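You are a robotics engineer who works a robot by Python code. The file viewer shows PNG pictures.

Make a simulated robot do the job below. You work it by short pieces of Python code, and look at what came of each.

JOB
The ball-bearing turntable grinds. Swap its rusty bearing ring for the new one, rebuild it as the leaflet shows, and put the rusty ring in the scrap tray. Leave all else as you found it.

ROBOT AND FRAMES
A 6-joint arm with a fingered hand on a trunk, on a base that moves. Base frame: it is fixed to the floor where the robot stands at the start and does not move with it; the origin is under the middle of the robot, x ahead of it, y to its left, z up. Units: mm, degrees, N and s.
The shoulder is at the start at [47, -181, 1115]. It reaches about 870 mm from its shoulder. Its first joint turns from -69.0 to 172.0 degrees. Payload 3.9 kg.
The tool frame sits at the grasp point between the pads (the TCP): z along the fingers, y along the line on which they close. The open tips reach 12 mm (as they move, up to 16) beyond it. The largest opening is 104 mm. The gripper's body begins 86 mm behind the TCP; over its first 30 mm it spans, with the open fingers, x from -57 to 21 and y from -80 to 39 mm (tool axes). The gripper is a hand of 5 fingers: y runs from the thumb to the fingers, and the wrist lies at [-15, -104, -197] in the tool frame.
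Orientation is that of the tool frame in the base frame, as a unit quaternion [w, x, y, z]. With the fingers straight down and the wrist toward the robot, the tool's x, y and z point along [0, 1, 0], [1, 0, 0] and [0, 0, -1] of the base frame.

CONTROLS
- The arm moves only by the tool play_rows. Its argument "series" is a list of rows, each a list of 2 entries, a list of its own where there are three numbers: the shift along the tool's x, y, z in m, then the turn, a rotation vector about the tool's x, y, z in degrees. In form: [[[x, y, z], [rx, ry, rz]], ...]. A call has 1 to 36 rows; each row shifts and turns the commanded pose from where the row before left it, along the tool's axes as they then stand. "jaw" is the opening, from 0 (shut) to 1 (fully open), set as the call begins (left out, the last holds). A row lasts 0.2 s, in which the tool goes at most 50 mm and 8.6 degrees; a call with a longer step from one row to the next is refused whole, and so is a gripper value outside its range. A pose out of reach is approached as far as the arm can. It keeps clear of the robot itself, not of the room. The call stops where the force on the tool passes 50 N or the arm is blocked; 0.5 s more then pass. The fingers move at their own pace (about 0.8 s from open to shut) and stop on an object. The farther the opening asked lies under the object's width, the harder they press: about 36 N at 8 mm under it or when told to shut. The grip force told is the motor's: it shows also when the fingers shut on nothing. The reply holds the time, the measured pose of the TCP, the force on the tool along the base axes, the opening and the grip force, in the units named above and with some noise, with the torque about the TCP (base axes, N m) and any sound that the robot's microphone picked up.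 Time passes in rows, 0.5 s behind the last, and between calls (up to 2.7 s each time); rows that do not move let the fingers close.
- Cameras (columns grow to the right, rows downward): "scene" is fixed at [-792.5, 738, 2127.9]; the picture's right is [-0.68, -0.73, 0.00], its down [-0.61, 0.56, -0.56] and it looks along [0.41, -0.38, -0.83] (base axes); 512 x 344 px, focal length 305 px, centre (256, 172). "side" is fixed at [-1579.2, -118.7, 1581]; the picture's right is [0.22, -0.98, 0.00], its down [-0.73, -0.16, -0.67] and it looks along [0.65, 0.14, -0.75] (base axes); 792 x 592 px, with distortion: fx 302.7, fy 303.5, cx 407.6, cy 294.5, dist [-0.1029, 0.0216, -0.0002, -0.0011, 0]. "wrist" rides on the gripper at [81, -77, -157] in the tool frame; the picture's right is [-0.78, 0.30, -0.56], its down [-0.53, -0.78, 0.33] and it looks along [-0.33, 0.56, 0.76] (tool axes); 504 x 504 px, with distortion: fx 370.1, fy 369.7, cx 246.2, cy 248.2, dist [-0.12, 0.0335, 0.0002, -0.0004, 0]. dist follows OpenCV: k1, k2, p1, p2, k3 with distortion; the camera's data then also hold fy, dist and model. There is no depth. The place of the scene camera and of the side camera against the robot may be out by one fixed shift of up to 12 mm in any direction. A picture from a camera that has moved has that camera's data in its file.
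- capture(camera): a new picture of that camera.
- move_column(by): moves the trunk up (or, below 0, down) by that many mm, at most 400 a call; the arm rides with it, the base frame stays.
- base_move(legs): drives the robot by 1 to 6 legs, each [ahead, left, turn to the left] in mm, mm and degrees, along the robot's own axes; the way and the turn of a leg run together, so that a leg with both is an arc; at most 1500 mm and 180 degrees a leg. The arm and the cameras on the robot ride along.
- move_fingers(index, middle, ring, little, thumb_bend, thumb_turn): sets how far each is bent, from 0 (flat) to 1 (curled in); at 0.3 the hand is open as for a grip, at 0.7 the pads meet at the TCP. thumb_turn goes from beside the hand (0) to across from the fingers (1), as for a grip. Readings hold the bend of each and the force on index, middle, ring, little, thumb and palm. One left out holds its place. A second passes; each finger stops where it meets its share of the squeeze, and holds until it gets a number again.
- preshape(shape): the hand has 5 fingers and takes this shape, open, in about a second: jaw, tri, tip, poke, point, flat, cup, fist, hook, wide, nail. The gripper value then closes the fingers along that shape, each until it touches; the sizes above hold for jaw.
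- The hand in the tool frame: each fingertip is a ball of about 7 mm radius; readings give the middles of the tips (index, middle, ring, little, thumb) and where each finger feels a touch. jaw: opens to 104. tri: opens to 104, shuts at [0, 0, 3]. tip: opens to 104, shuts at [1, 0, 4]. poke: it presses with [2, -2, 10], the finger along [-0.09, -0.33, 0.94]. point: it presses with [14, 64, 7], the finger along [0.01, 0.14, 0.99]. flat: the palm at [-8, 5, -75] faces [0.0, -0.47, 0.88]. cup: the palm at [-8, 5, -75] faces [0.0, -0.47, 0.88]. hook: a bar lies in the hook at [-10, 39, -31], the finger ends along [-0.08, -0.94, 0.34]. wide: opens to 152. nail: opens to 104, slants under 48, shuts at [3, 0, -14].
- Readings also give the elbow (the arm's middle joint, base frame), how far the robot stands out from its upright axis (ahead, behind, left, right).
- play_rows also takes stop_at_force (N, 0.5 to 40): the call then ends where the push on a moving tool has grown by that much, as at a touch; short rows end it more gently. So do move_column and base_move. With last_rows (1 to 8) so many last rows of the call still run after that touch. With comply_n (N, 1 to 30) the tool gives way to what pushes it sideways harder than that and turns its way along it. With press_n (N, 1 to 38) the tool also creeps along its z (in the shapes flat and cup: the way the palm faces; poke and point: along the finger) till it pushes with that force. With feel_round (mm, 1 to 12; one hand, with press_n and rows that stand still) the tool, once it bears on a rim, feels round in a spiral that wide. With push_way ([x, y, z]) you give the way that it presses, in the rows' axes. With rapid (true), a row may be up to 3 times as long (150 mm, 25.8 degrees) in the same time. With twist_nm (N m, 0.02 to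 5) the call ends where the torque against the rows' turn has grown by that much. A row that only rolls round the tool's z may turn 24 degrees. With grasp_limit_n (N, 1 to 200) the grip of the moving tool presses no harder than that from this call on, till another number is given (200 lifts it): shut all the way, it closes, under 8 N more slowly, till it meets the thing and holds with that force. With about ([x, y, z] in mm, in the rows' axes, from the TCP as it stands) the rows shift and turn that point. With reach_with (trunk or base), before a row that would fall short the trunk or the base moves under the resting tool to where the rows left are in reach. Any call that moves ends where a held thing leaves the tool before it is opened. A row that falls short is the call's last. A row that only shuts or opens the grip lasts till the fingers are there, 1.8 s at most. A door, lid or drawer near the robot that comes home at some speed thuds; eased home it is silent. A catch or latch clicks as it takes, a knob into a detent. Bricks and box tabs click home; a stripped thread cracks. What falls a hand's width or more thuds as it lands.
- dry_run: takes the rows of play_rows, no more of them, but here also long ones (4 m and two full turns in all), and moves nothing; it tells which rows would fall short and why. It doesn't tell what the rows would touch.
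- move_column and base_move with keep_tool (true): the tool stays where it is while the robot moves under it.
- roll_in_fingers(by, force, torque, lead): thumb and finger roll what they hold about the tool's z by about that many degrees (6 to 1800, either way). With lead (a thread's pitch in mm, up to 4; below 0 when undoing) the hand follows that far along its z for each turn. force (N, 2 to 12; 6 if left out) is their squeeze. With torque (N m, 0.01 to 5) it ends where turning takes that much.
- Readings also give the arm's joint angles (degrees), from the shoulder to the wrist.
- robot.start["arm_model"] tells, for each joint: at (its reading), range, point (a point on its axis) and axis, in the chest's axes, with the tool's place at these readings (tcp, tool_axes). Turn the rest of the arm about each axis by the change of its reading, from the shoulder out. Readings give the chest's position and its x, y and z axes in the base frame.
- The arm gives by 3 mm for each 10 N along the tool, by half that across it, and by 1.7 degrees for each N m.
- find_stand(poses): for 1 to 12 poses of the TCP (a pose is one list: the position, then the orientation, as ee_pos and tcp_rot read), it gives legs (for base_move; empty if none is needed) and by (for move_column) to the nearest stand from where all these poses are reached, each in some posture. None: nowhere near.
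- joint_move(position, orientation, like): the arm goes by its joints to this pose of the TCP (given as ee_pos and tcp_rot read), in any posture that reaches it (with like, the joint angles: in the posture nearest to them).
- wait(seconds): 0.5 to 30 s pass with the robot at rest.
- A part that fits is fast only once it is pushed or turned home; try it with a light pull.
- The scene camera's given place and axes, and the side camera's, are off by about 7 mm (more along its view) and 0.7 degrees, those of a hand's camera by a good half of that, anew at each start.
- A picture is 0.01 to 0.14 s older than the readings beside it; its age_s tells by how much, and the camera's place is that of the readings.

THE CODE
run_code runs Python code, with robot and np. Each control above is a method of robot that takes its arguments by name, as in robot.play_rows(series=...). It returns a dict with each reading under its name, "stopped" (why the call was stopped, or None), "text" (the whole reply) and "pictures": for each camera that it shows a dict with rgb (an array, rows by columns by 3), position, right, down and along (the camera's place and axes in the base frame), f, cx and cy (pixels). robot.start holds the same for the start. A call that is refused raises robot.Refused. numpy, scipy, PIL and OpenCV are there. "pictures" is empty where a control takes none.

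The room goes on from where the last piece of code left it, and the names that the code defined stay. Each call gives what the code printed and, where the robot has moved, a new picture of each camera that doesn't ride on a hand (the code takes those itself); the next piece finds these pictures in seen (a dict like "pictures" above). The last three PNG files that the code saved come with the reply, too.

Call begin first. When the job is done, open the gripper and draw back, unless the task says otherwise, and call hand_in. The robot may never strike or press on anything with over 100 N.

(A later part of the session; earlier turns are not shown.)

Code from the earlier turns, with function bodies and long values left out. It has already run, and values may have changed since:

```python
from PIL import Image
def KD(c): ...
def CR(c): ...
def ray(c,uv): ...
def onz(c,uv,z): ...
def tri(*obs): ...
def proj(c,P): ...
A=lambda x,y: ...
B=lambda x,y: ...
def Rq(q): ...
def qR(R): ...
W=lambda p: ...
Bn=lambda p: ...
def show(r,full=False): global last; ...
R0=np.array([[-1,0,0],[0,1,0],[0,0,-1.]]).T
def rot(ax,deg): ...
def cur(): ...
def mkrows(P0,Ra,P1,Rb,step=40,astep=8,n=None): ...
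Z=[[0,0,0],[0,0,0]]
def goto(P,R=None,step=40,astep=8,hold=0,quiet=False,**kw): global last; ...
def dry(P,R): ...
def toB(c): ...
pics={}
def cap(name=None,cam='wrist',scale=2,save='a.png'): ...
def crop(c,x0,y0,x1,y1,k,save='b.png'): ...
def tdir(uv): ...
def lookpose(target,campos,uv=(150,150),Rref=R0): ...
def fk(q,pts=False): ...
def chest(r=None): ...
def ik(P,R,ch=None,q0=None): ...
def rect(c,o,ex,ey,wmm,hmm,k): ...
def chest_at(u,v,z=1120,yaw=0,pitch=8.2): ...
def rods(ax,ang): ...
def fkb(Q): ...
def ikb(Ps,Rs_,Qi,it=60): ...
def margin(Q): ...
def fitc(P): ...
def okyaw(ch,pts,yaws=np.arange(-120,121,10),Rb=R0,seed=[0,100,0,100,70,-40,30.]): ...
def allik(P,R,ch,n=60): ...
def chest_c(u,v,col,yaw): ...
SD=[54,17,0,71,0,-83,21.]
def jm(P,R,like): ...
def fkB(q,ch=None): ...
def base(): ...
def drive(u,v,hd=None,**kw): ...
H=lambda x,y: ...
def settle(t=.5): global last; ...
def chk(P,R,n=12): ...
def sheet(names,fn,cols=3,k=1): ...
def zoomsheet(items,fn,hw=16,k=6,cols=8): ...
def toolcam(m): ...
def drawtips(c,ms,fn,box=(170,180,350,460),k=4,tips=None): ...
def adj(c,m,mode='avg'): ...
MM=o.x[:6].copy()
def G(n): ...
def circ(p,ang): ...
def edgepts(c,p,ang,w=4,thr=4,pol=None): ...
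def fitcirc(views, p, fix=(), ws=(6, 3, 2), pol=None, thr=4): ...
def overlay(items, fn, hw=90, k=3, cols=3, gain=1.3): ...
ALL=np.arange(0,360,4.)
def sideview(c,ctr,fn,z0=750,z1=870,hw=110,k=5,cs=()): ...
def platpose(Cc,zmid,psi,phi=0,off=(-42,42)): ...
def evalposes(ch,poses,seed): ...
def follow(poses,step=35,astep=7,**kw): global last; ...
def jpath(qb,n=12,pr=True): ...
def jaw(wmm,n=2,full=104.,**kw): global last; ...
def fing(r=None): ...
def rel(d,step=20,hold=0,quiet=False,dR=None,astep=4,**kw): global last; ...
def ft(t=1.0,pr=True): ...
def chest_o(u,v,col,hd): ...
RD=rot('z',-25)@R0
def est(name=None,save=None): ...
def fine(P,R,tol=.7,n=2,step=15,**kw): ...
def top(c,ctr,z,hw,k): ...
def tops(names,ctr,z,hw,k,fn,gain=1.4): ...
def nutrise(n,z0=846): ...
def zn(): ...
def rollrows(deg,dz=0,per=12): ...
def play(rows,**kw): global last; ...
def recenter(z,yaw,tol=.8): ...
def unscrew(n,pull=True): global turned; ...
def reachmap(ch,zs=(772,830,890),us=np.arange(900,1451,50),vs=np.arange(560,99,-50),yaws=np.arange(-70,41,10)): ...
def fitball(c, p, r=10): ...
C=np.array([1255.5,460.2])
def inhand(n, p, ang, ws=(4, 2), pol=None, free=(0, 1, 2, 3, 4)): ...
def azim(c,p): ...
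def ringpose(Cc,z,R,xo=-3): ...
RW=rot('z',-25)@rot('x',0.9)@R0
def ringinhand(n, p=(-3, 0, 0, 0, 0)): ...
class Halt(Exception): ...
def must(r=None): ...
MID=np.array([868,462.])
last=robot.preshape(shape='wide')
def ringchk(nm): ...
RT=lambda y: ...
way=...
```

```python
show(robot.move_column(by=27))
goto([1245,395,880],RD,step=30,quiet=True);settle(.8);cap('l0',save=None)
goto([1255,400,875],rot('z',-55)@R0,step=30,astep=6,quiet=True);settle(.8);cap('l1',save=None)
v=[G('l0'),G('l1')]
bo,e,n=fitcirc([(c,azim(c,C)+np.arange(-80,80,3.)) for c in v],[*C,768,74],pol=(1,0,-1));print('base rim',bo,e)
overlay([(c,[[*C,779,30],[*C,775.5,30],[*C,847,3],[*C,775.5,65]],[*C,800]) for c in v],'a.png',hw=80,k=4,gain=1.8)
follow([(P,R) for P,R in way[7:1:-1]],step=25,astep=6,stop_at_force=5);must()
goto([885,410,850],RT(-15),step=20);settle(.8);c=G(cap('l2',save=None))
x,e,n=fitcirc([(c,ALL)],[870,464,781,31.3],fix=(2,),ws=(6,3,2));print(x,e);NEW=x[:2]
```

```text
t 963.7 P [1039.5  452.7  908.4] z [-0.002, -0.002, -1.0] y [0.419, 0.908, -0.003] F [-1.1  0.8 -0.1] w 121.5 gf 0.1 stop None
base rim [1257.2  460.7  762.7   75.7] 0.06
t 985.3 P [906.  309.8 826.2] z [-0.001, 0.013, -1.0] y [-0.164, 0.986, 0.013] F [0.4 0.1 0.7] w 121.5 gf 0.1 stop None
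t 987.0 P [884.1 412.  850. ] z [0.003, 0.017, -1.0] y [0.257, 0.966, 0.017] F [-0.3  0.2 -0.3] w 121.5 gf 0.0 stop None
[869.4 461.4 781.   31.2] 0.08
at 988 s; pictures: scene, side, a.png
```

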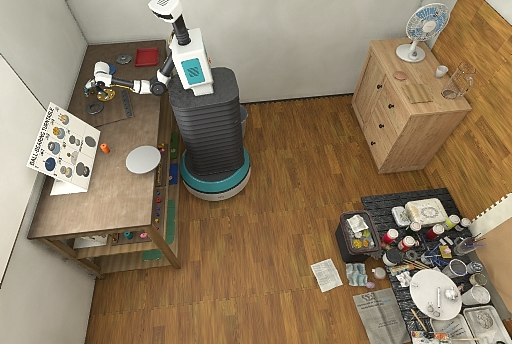

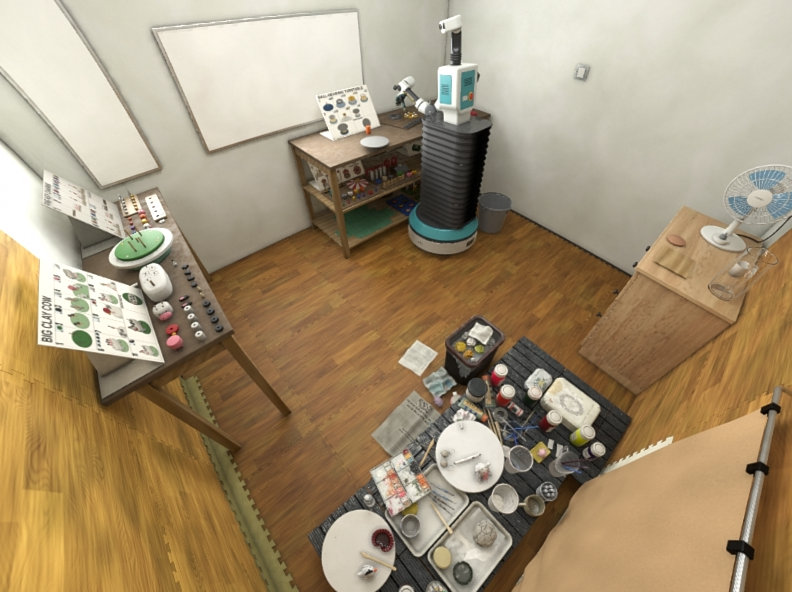

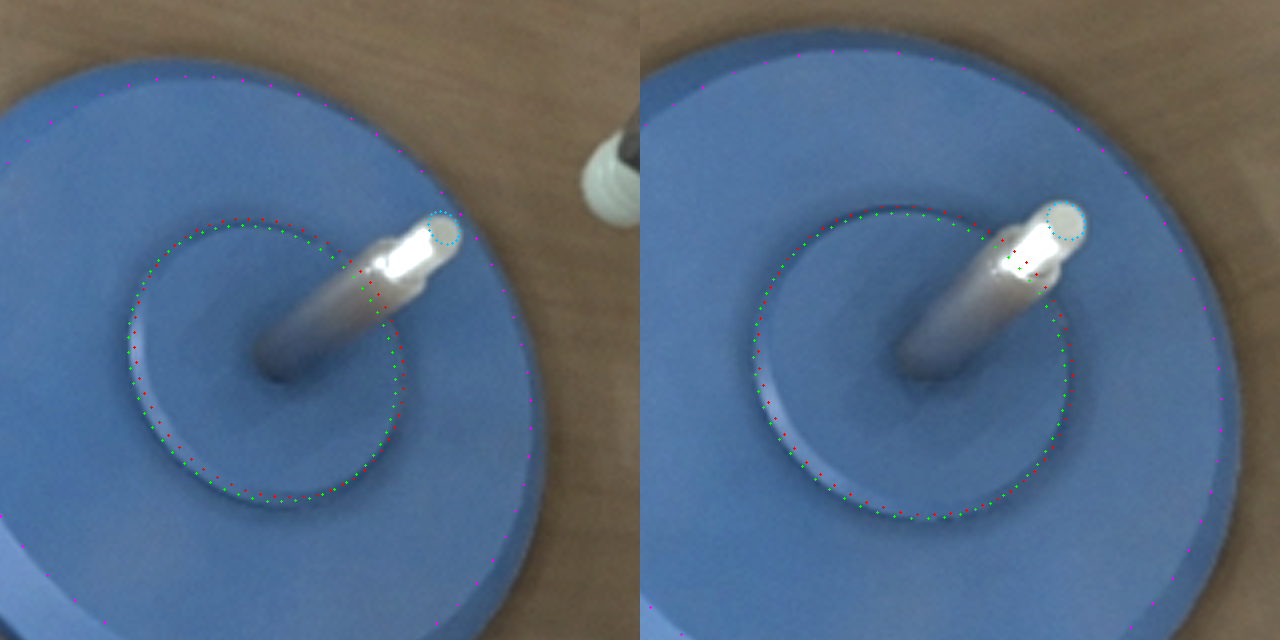

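```python
def grabring(Cc,zs,yaw,force=13):
    R=RT(yaw);jaw(119,3,full=152,grasp_limit_n=200)
    fine(ringpose(Cc,zs+30,R,-2),R,n=1);must()
    fine(ringpose(Cc,zs+18,R,-2),R,step=4,stop_at_force=2,n=2);must()
    jaw(112,3,full=152)
    rel([0,0,-13],step=.7,stop_at_force=1.5);ft();fing()
    jaw(0,7,full=152,grasp_limit_n=force);ft();fing()
grabring(NEW,770,-20)
p_,R_,c=est('l3');RING_T=R_.T@(np.array([*NEW,781])-p_);print('ring in tool',RING_T)
rel([0,0,12],step=1.5,quiet=True);must();ft(2);ringchk('l4');ft(3);ringchk('l5');cap('l5')
```

```text
fine: err [ 0.5  0.2 -1. ] [-0.2 -0.4 -0.5]
fine: err [0.7 0.8 0.5] [ 0.1 -0.4  0.1]
t 1000.1 P [867.8 462.8 783.1] z [0.012, 0.018, -1.0] y [0.341, 0.94, 0.021] F [ 0.5 -0.2 -0.2] w 112.2 gf 0.0 stop stopped in row 9: the force on the tool changed by as much as was asked; the commanded pose now lies on the row's line, as far along as the tool got
P [867.6 463.6 784.4] Fmean [0.45, 0.24, 0.0] T [0.032, -0.027, -0.01] w 113.5 gf 0.1 ff [0.1, 0.4, 0.0, 0.0, 0.1, 0.0] 
w 113.5 gf 0.1 ff [0.1, 0.4, 0.0, 0.0, 0.1, 0.0] tips [[5.9, 62.5, -0.6], [-11.1, 62.8, 0.8], [-27.7, 64.4, -1.6], [-43.7, 60.5, -21.9], [0.3, -63.1, 0.1]] {'touch': [None, [-11.0, 56.9, 4.2], None, None, None]}
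P [867.4 463.2 785.2] Fmean [0.89, 0.77, 2.18] T [0.096, -0.03, 0.01] w 101.3 gf 5.5 ff [3.3, 2.0, 0.4, 0.1, 4.6, 0.0] 
w 101.3 gf 5.5 ff [3.3, 2.0, 0.4, 0.1, 4.6, 0.0] tips [[5.5, 59.5, 2.5], [-11.2, 62.2, 3.1], [-28.6, 55.1, 0.1], [-43.4, 52.6, -17.8], [-0.2, -55.6, 2.9]] {'touch': [[6.4, 56.4, 4.6], [-10.6, 56.3, 5.0], [-26.0, 49.5, 5.2], None, [-0.3, -50.0, 2.7]]}
ring in tool [-2.8 -1.   3.4]
t 1006.2 P [866.8 462.6 794.1] z [0.009, 0.009, -1.0] y [0.339, 0.941, 0.012] F [ 0.7 -1.   1.4] w 89.2 gf 10.9 stop stopped in row 8: the held thing left the tool; the commanded pose is now the measured one
Traceback (most recent call last):
  File "code98", line 11, in <module>
    rel([0,0,12],step=1.5,quiet=True);must();ft(2);ringchk('l4');ft(3);ringchk('l5');cap('l5')
                                      ~~~~^^
  File "code93", line 4, in must
    if last['stopped']: raise Halt(last['stopped'])
                        ^^^^^^^^^^^^^^^^^^^^^^^^^^^
Halt: stopped in row 8: the held thing left the tool; the commanded pose is now the measured one
at 1006 s; pictures: scene, side
```

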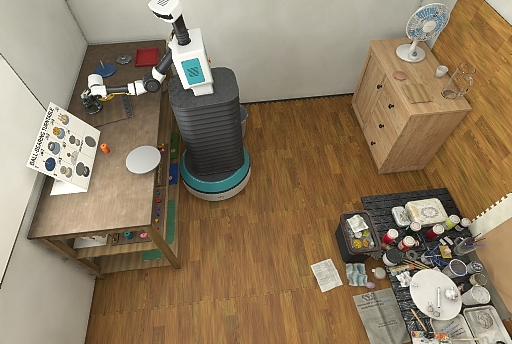

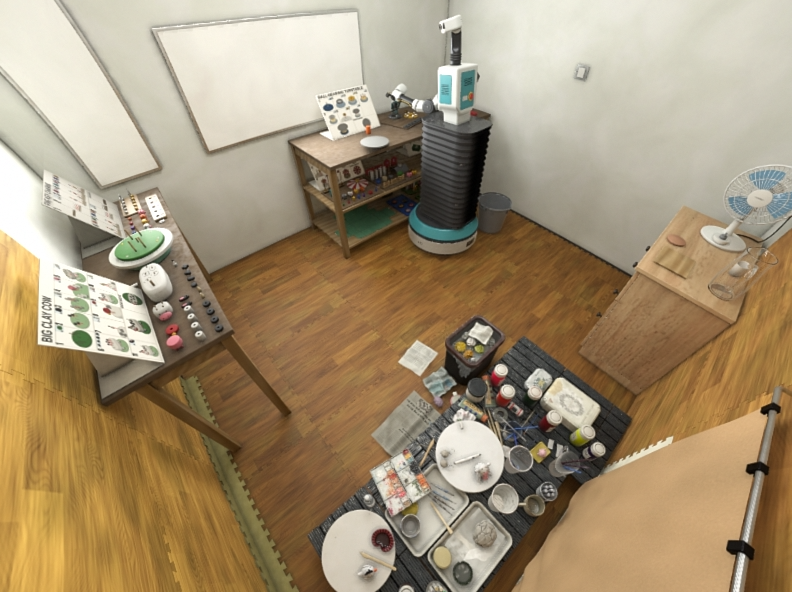

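```python
jaw(124,5,full=152,grasp_limit_n=200);ft(.5);fing();cap('l6',save='a.png')
for n in('l3','l6'): print(n,fitcirc([(G(n),azim(G(n),NEW)+np.arange(-30,200,3.))],[*NEW,781,31.3],fix=(2,3),ws=(8,4,2),pol=(1,1,1)))
rel([0,0,40],step=10,stop_at_force=3);must()
goto([885,410,850],RT(-15),step=20,quiet=True);settle(.8);c=G(cap('l7',save=None))
x,e,n=fitcirc([(c,ALL)],[870,464,781,31.3],fix=(2,),ws=(8,3,2));print(x,e)
Image.fromarray(np.hstack([np.array(Image.fromarray(pics[n]['rgb'][190:450,130:340]).resize((630,780),Image.LANCZOS)) for n in('j2','l3')])).save('b.png')
```

```text
P [865.9 463.6 792.8] Fmean [-0.12, 0.13, -0.11] T [-0.014, 0.002, 0.02] w 124.0 gf 0.1 ff [0.0, 0.1, 0.0, 0.0, 0.0, 0.0] 
w 124.0 gf 0.1 ff [0.0, 0.1, 0.0, 0.0, 0.0, 0.0] tips [[5.4, 70.0, -2.4], [-11.0, 68.7, -1.6], [-27.8, 68.8, -6.4], [-41.6, 64.0, -24.7], [-0.5, -69.3, -4.0]] {}
l3 (array([870.6, 466.2, 781. ,  31.3]), 0.18, 70)
l6 (array([870.2, 469. , 781. ,  31.3]), 0.24, 77)
t 1012.8 P [867.6 463.4 835.1] z [0.009, 0.009, -1.0] y [0.339, 0.941, 0.012] F [0.4 0.1 0.5] w 124.0 gf 0.1 stop None
[871.6 468.5 781.   31.3] 0.08
at 1015 s; pictures: scene, side, a.png, b.png
```

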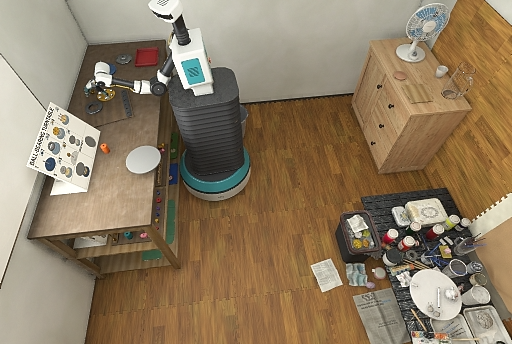

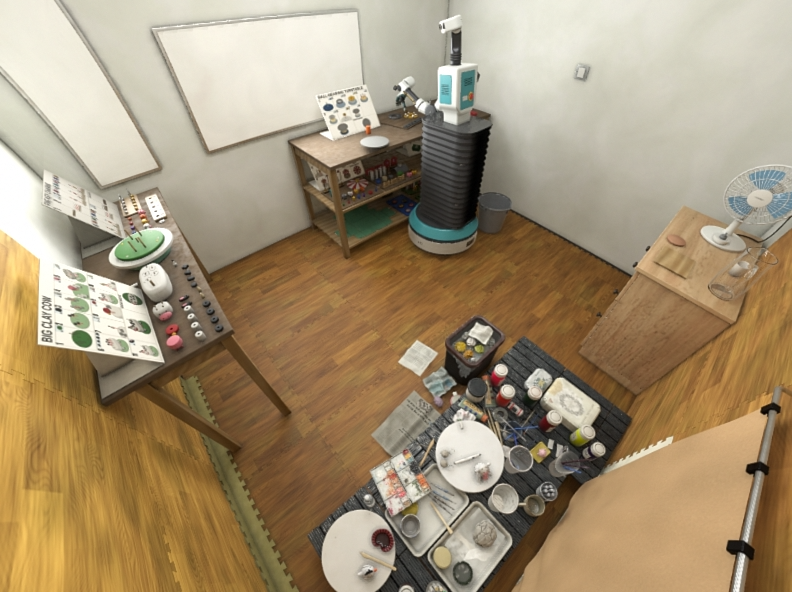

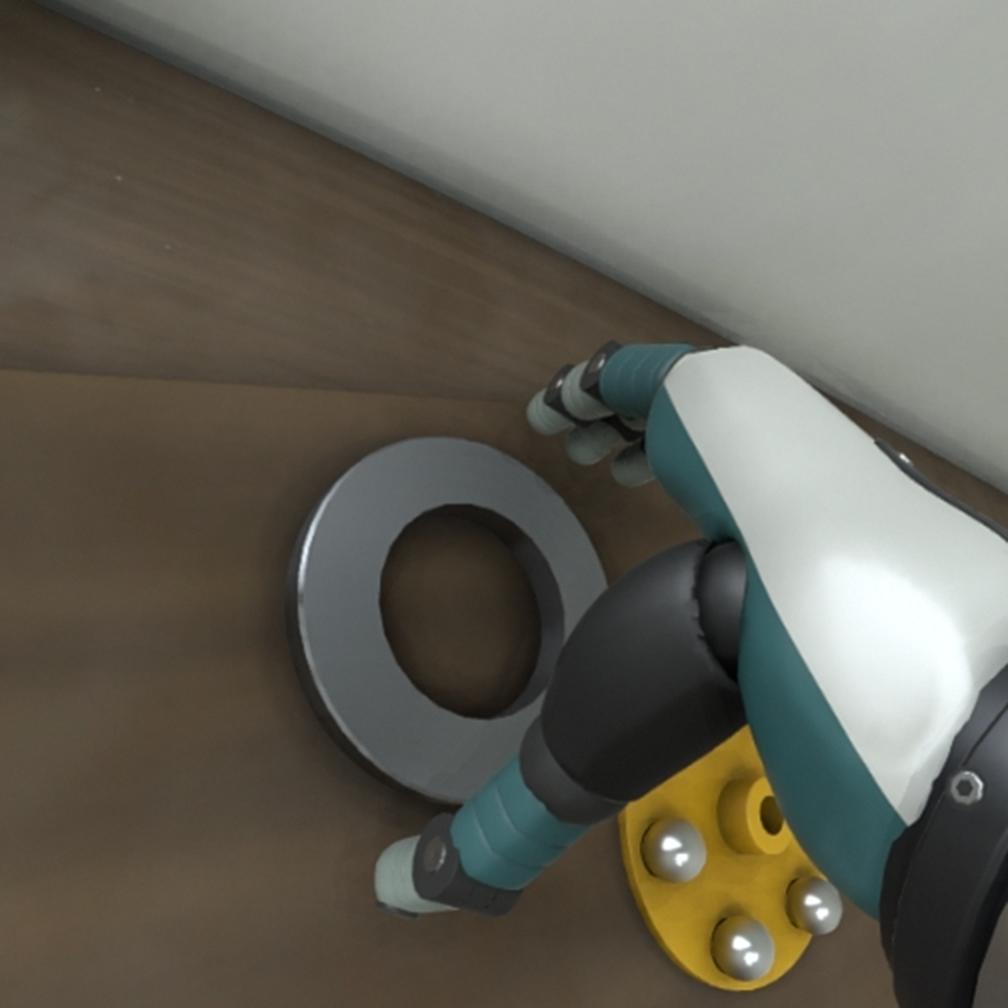

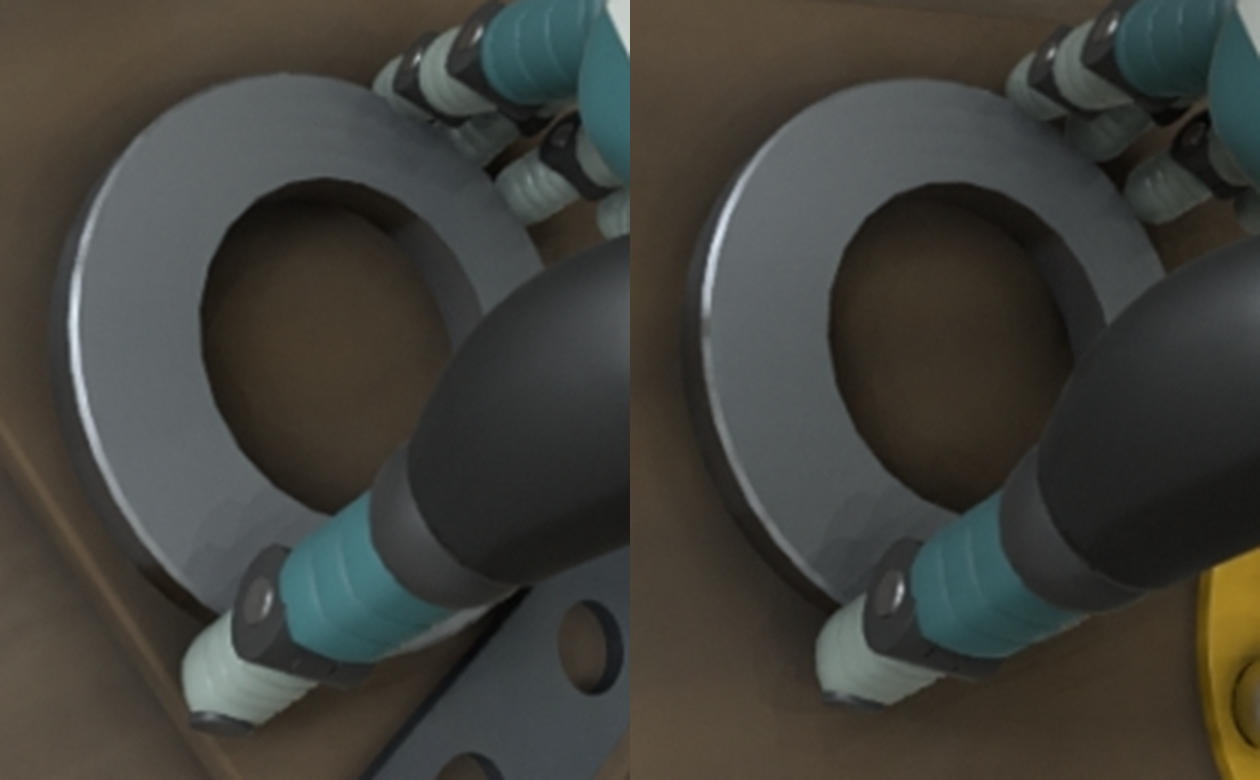

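```python
NEW=np.array([871.0,468.7])
def grabring(Cc,zs,yaw,force=13):
    R=RT(yaw);jaw(121,3,full=152,grasp_limit_n=200)
    fine(ringpose(Cc,zs+30,R,-2),R,n=1);must()
    fine(ringpose(Cc,zs+8,R,-2),R,step=4,stop_at_force=3,n=2);must();fing()
    jaw(0,8,full=152,grasp_limit_n=force);ft();fing()
grabring(NEW,770,-20)
p_,R_,c=est('l8','a.png');print(p_,fitcirc([(G('l8'),azim(G('l8'),NEW)+np.arange(-30,200,3.))],[*NEW,781,31.3],fix=(2,3),ws=(8,4,2),pol=(1,1,1)))
```

```text
fine: err [-0.1  0.2  0.6] [-0.1 -0.3  0.1]
fine: err [0.3 0.1 0.4] [-0.1  0.2 -0. ]
w 119.5 gf 0.1 ff [0.0, 0.0, 0.1, 0.0, 0.0, 0.0] tips [[6.3, 66.5, -1.9], [-10.7, 68.0, -1.4], [-28.4, 68.3, -5.2], [-44.6, 65.4, -25.2], [0.9, -67.9, -3.4]] {}
P [869.1 470.7 779.6] Fmean [0.23, 1.54, 3.87] T [-0.005, 0.058, 0.03] w 101.4 gf 13.4 ff [11.9, 4.8, 0.8, 0.0, 16.0, 0.0] 
w 101.4 gf 13.4 ff [11.9, 4.8, 0.8, 0.0, 16.0, 0.0] tips [[6.2, 55.8, 3.4], [-10.7, 54.7, 4.0], [-28.4, 50.0, 0.4], [-43.6, 49.4, -15.4], [-0.9, -60.4, 1.1]] {'touch': [[5.3, 50.1, 0.5], [-10.5, 51.0, 4.1], [-25.5, 45.6, 0.4], None, [0.2, -56.4, -1.1]]}
[869.5 470.5 779.8] (array([871.2, 467.8, 781. ,  31.3]), 0.23, 68)
at 1028 s; pictures: scene, side, a.png
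```

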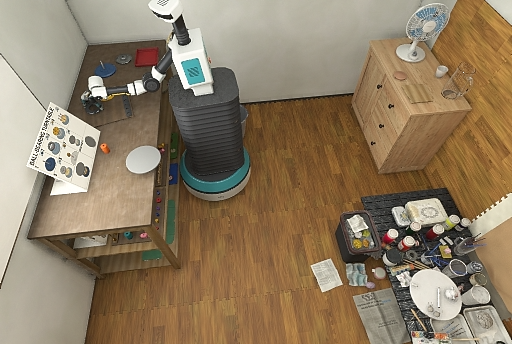

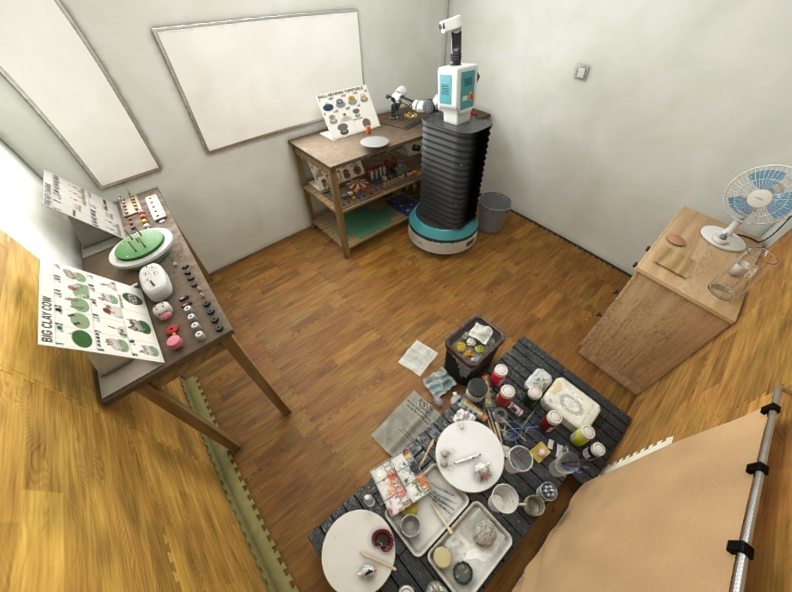

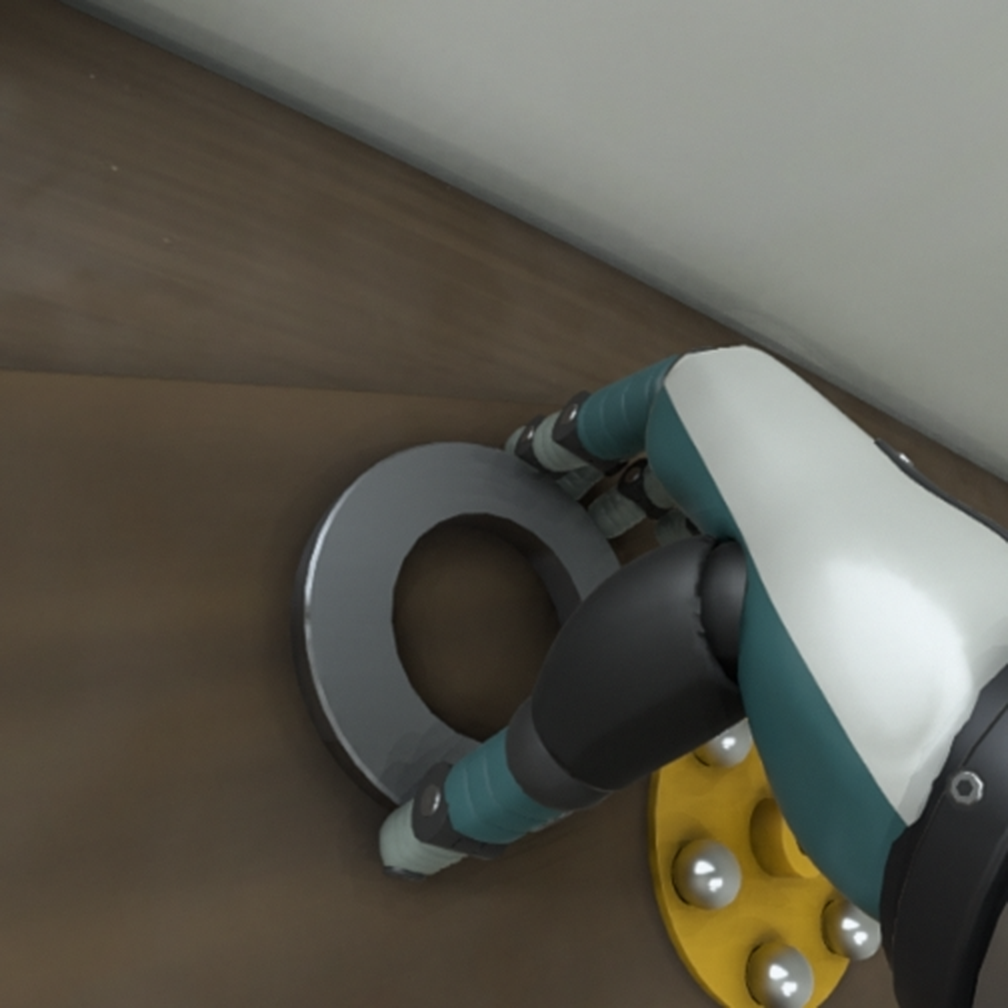

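```python
RING_T=R_.T@(np.array([871.2,467.8,781])-p_);print(RING_T,proj(toolcam(MM),RING_T))
rel([0,0,12],step=1.5,quiet=True);must();ft(1.5);ringchk('m0');ft(3);ringchk('m1')
if last['touch'][4] is None or last['touch'][4][2]>1.8: raise Halt('shallow')
follow([([868,440,797],RT(-15)),([865,390,803],RT(-5)),([900,315,812],RT(10)),([990,285,820],RT(0)),([1100,300,820],RT(-15)),([1160,335,820],RT(-25))],step=8,astep=2);must()
ringchk('m2');cap('m2')
```

```text
[-2.6 -2.  -1.3] [[248.9 312. ]]
P [869.4 469.5 790. ] Fmean [0.49, 0.19, -1.99] T [-0.02, 0.01, 0.03] w 101.4 gf 13.3 ff [9.8, 4.8, 1.4, 0.0, 15.8, 0.1] 
[-3.8, 0.5, 3.1, 0.8, -3.8] [247.56, 310.79] [9.6, 4.8, 1.4, 0.0, 15.6, 0.0] [[5.8, 50.0, 1.2], [-11.0, 51.1, 3.7], [-25.5, 44.7, -0.1], None, [0.5, -56.0, 0.0]]
P [869.4 469.5 789.9] Fmean [-0.06, -0.04, -1.84] T [-0.021, -0.04, 0.0] w 101.5 gf 12.8 ff [8.6, 5.7, 1.6, 0.0, 15.7, 0.0] 
[-3.6, 0.8, 3.0, 0.9, -3.9] [247.54, 309.96] [8.7, 5.7, 1.5, 0.0, 15.7, 0.0] [[5.6, 51.3, 1.8], [-10.9, 50.5, 3.5], [-26.3, 46.7, 0.5], None, [-0.8, -54.5, -0.2]]
t 1041.7 P [1025.7  442.   801.1] z [0.011, 0.018, -1.0] y [0.539, 0.842, 0.022] F [-0.2  0.1  1.5] w 101.5 gf 13.4 stop None
[-4.0, 1.5, 4.6, 0.2, -0.9] [246.89, 309.81] [9.1, 5.1, 1.2, 0.0, 14.5, 0.0] [[6.5, 50.7, 1.9], [-11.0, 51.1, 4.4], [-26.2, 45.5, 3.0], None, [0.0, -55.5, 1.4]]
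at 1042 s; pictures: scene, side, a.png
```

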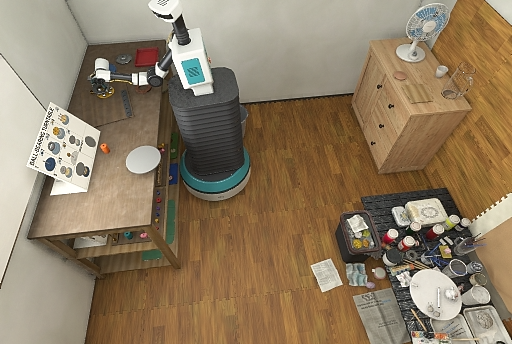

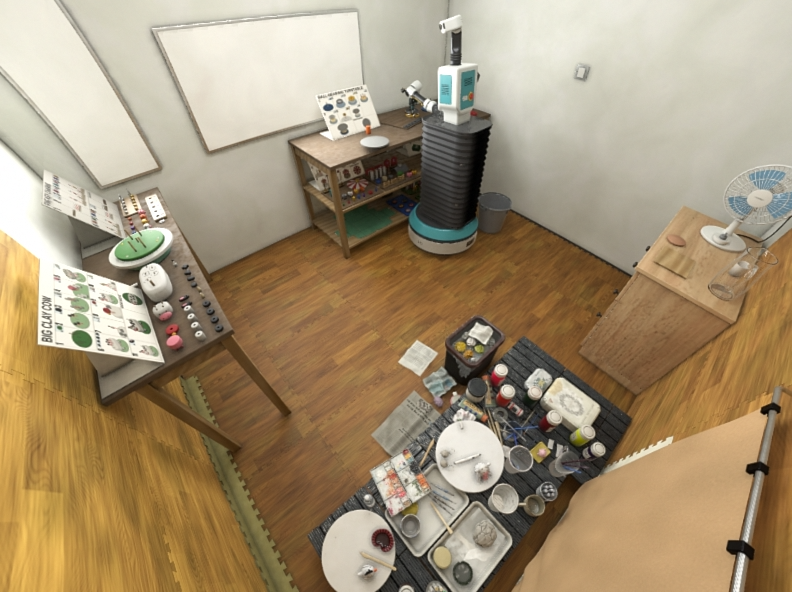

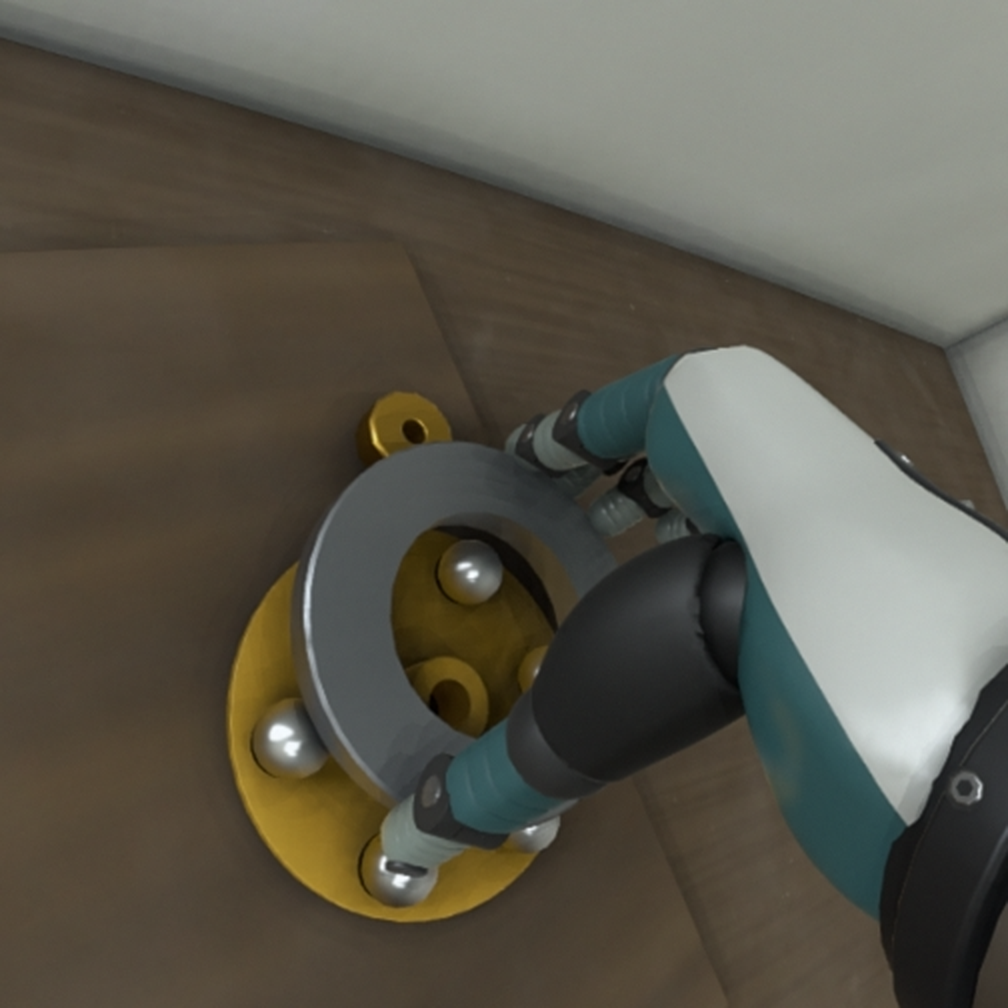

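```python
rel([0,0,22],step=2);must()
def follow(poses,step=35,astep=7,**kw):
    for P,R in poses:
        r=goto(P,R,step=step,astep=astep,quiet=True,**kw)
        if r['stopped']: break
    return show(r)
def goto(P,R=None,step=40,astep=8,hold=0,quiet=False,**kw):
    global last
    P=np.array(P,float)
    if R is None: R=cur()[1]
    while True:
        P0,Ra=cur();rows=mkrows(P0,Ra,P,R,step,astep);n=len(rows);m=min(n,36)
        r=robot.play_rows(series=rows[:m],**kw);last=r
        if r['stopped']: break
        err=np.linalg.norm(cur()[0]-(P0+(P-P0)*m/n))
        if err>9: show(r,True);raise Halt('fell short by %.0f'%err)
        if m==n: break
    if hold and not r['stopped']: r=play([Z]*hold)
    if not quiet or r['stopped']: show(r)
    return r
ft(.5);ringchk('m3');cap('m3',save='b.png')
print(chk([1130,380,825],RT(-25)))
goto([1130,380,825],RT(-25),step=8,astep=2);must();ringchk('m4');cap('m4')
```

```text
t 1044.9 P [1025.4  440.7  823.2] z [0.012, 0.016, -1.0] y [0.539, 0.842, 0.02] F [ 0.5 -0.7 -2.3] w 100.8 gf 13.2 stop None
P [1025.3  440.6  823.2] Fmean [-0.18, -0.17, -1.91] T [0.03, 0.009, 0.01] w 100.5 gf 13.1 ff [8.1, 5.8, 1.6, 0.0, 14.9, 0.0] 
[-3.3, 0.9, 3.5, 0.6, -3.2] [246.64, 309.68] [8.2, 5.7, 1.7, 0.0, 14.9, 0.1] [[5.8, 50.8, 1.9], [-11.0, 51.9, 3.6], [-24.9, 46.6, 1.8], None, [0.9, -55.4, 0.4]]
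(array([ 31.3,  20.3,   0. ,  90.9,   2.1, -83.1,  27.4]), array([ 0. , 25.9, 97.2]), array([1057. ,   -4.3,  892.7]))
t 1049.7 P [1129.8  379.5  825.8] z [0.005, 0.015, -1.0] y [0.419, 0.908, 0.015] F [ 0.   0.3 -1.7] w 100.4 gf 13.0 stop None
[-3.9, 2.1, 5.5, 0.1, -3.7] [246.15, 309.04] [7.8, 5.9, 1.8, 0.0, 14.7, 0.0] [[6.0, 51.8, 1.7], [-11.4, 52.4, 3.9], [-25.2, 46.0, 0.8], None, [-0.1, -54.3, 0.7]]
at 1050 s; pictures: scene, side, b.png, a.png
```

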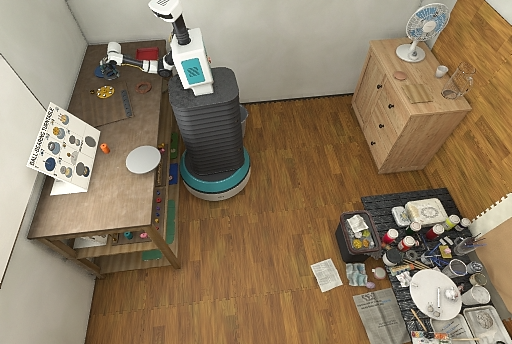

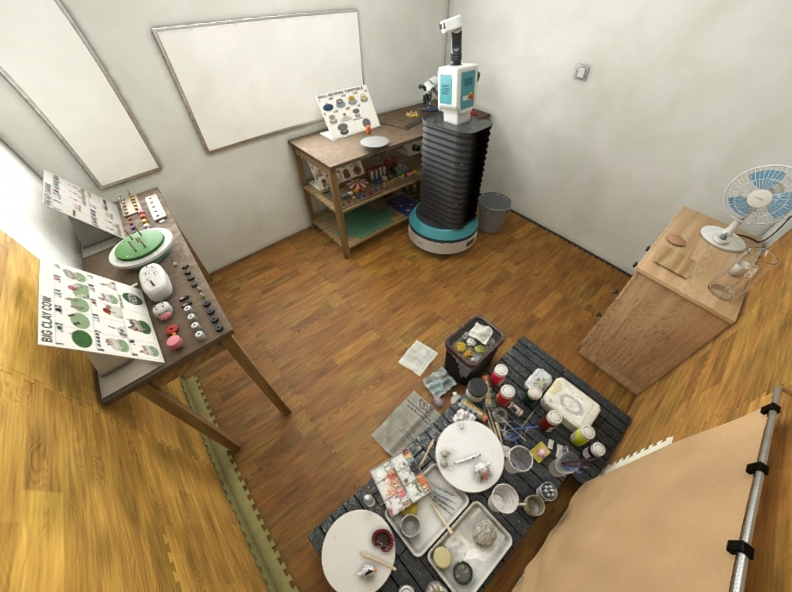

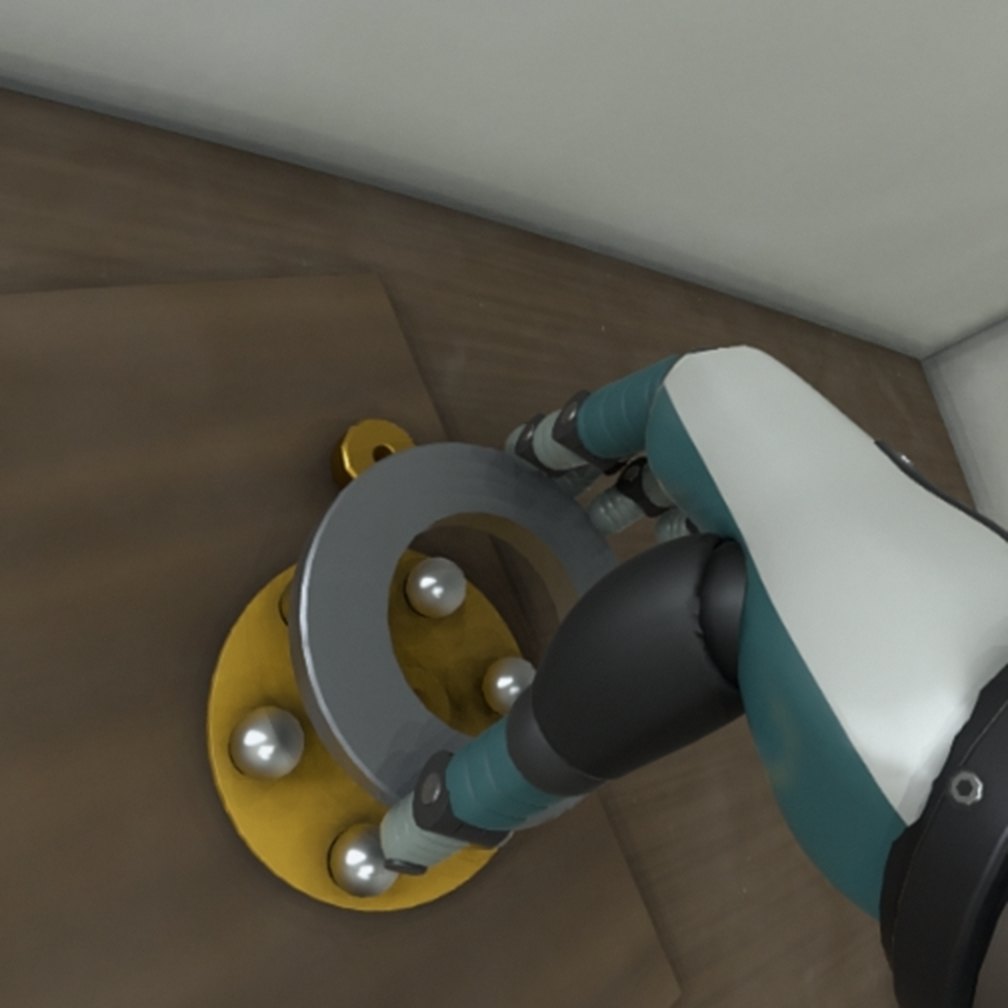

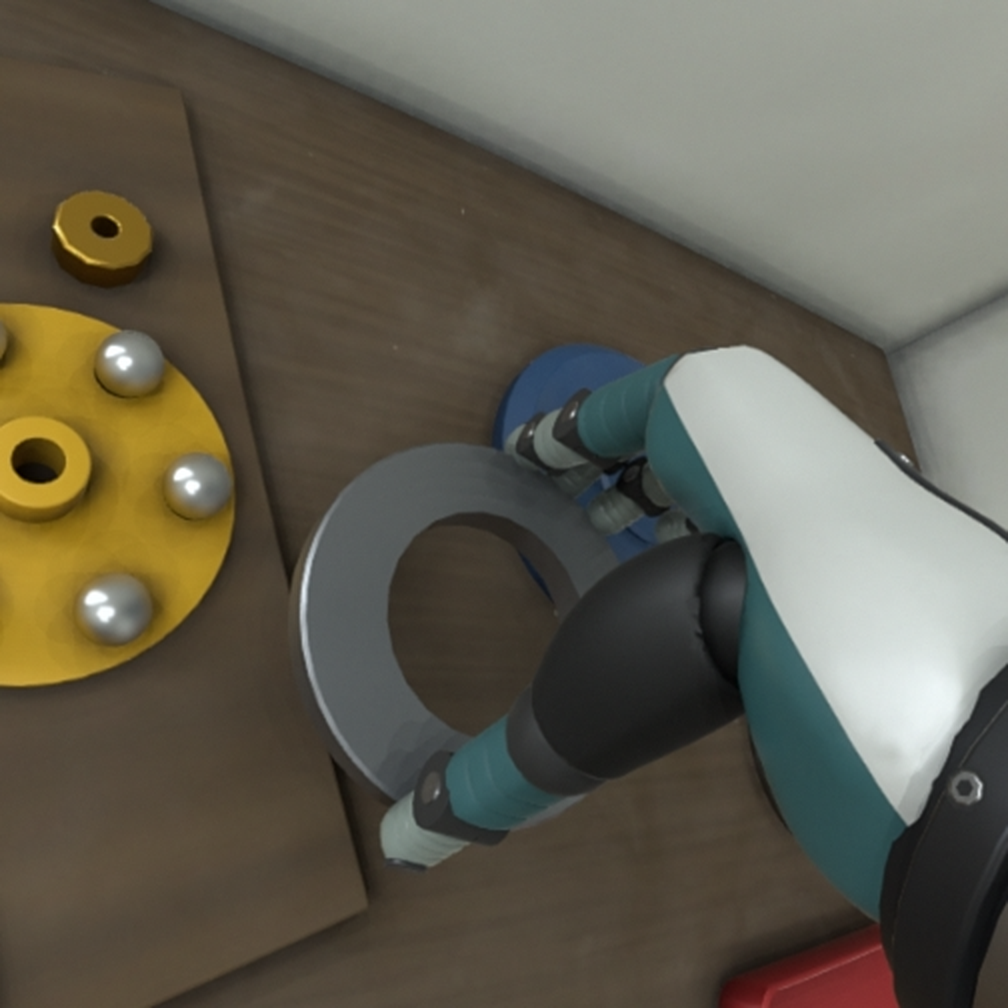

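```python
ft(0.5);fing();x=ringchk('r100');cap('r100');print(cur())
```

```text
P [1129.7  379.6  825.8] Fmean [0.14, 0.36, -1.89] T [-0.022, -0.004, 0.0] w 100.0 gf 12.5 ff [7.6, 5.9, 1.7, 0.0, 14.6, 0.0] 
w 100.0 gf 12.5 ff [7.6, 5.9, 1.7, 0.0, 14.6, 0.0] tips [[6.0, 56.4, 2.5], [-10.7, 56.0, 3.4], [-27.0, 50.8, 0.7], [-43.6, 49.4, -15.4], [-0.8, -60.4, 2.3]] {'touch': [[5.8, 51.0, 2.1], [-11.2, 51.0, 4.1], [-25.4, 46.5, 0.5], None, [-0.3, -54.4, 0.9]]}
[-3.9, 1.9, 5.4, -0.1, -3.6] [246.15, 309.39] [7.1, 5.7, 1.6, 0.0, 13.8, 0.0] [[6.7, 51.5, 2.1], [-10.7, 51.9, 3.8], [-26.2, 45.7, 0.3], None, [-0.4, -55.8, 2.5]]
(array([1129.6,  379.6,  825.7]), array([[-0.9,  0.4,  0. ],
       [ 0.4,  0.9,  0. ],
       [ 0. ,  0. , -1. ]]))
at 1051 s; pictures: scene, side, a.png
```

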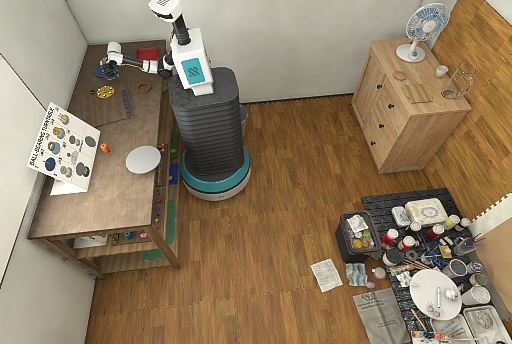

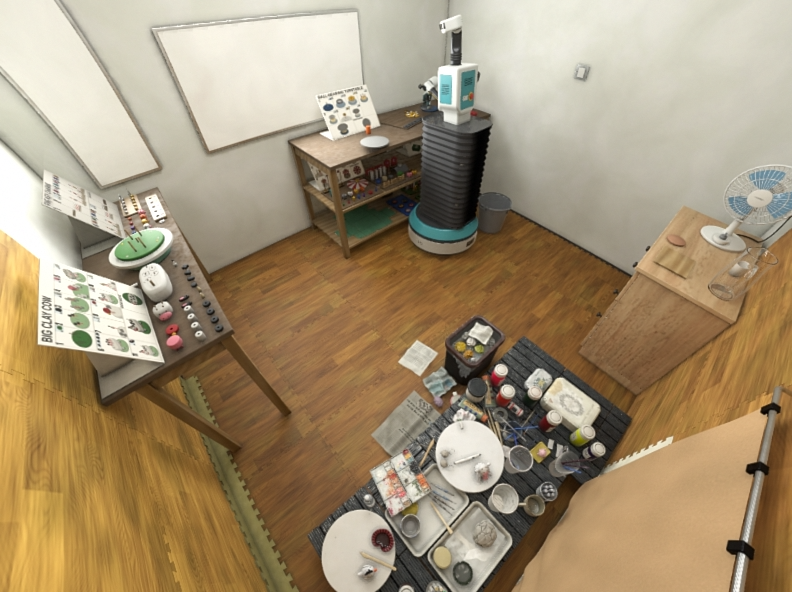

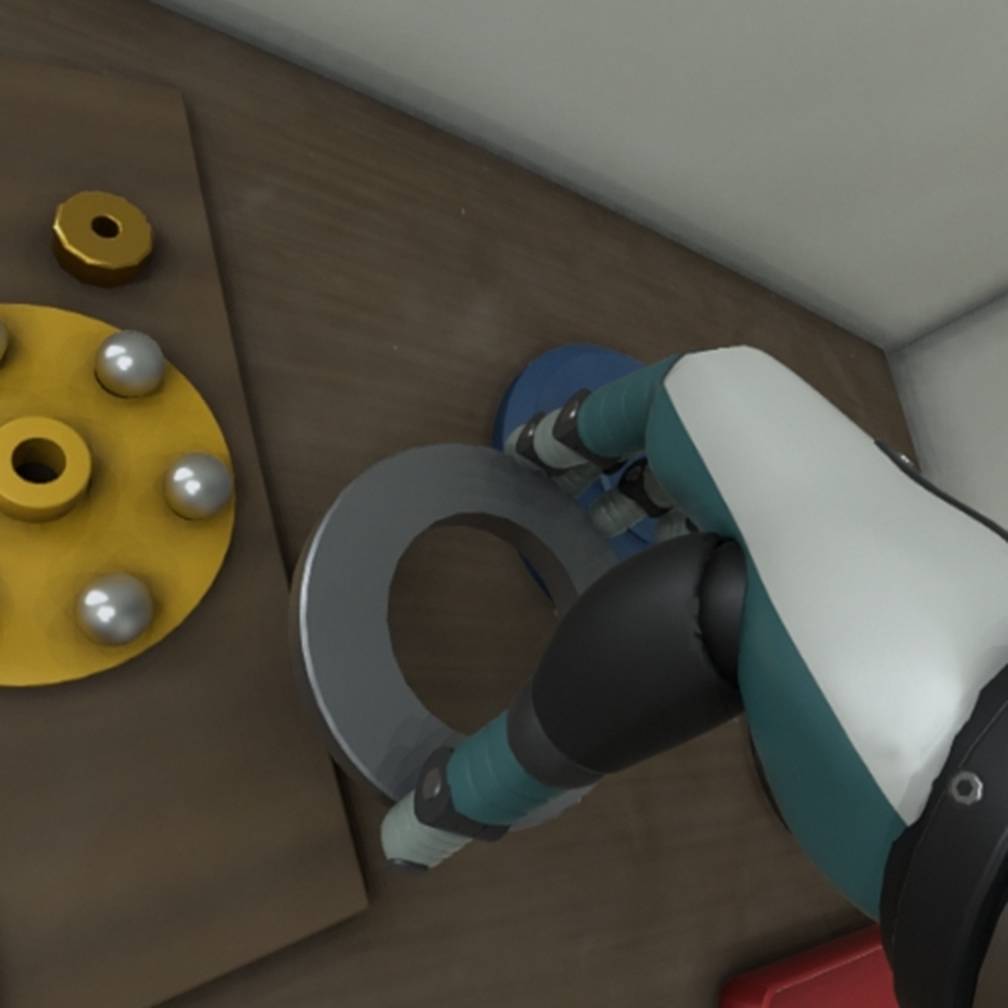

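```python
R=RT(-25)
goto([1195,295,795],R,step=10,quiet=True);must();fing()
goto([1195,295,768],R,step=3,stop_at_force=2.5);fing()
ft(.5);cap('r101')
```

```text
t 1052.7 P [1151.4  350.7  814.6] z [0.007, 0.013, -1.0] y [0.419, 0.908, 0.014] F [-0.6 -0.4  0.3] w 85.4 gf 0.1 stop stopped in row 6: the held thing left the tool; the commanded pose is now the measured one
Traceback (most recent call last):
  File "code105", line 2, in <module>
    goto([1195,295,795],R,step=10,quiet=True);must();fing()
                                              ~~~~^^
  File "code93", line 4, in must
    if last['stopped']: raise Halt(last['stopped'])
                        ^^^^^^^^^^^^^^^^^^^^^^^^^^^
Halt: stopped in row 6: the held thing left the tool; the commanded pose is now the measured one
at 1053 s; pictures: scene, side
```

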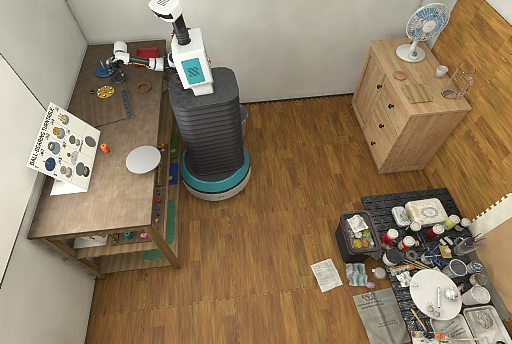

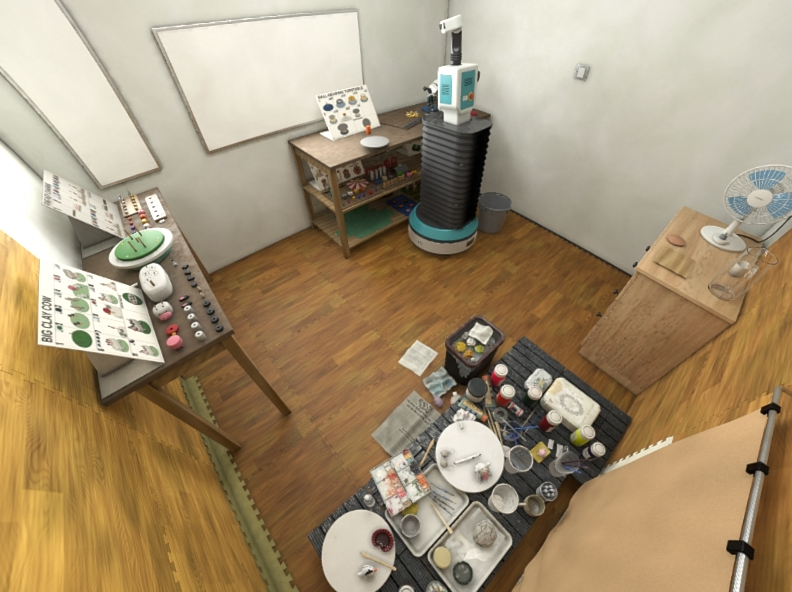

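```python
print(last['text'])
jaw(121,3,full=152,grasp_limit_n=200)
goto([1150,350,860],R,step=15);settle();cap('r102')
```

```text
time: 1052.7
ee_pos: [1128.3, 302.9, 814.6]
tcp_rot: [0.004, 0.505, 0.863, 0.006]
ft_force: [-0.7, 0.0, 0.3]
ft_torque: [0.0, -0.03, 0.02]
grip_width: 85.4
gripper_force: 0.1
shape: wide
bend: [0.36, 0.43, 0.43, 0.5, 0.37, 0.98]
finger forces: [0.0, 0.0, 0.0, 0.1, 0.1, 0.0]
fingertips: [[4.8, 48.1, 5.9], [-11.5, 41.9, 4.7], [-26.5, 42.1, 0.5], [-42.7, 36.5, -11.4], [0.4, -48.6, 3.3]]
joint angles: [24.3, 25.7, 0.0, 97.4, 6.9, -83.0, 30.4]
elbow: [850.8, 22.4, 886.8]
joints allow a turn about the tool's z of: [100.0, -120.0]
trunk travel left (down, up): [-268.0, 190.0]
robot x, y, heading: [486.8, 50.4, 59.6]
stands out: [602.0, 300.0, 286.0, 493.0]
chest position: [490.1, 46.7, 1162.5]
chest axes: [[0.5052, 0.8575, -0.0971], [-0.8615, 0.5078, 0.0028], [0.0517, 0.0823, 0.9953]]
stopped in row 6: the held thing left the tool; the commanded pose is now the measured one
t 1057.5 P [1149.4  349.2  859.4] z [0.007, 0.013, -1.0] y [0.419, 0.908, 0.014] F [-0.9  0.6 -0.6] w 122.4 gf 0.0 stop None
at 1058 s; pictures: scene, side, a.png
```

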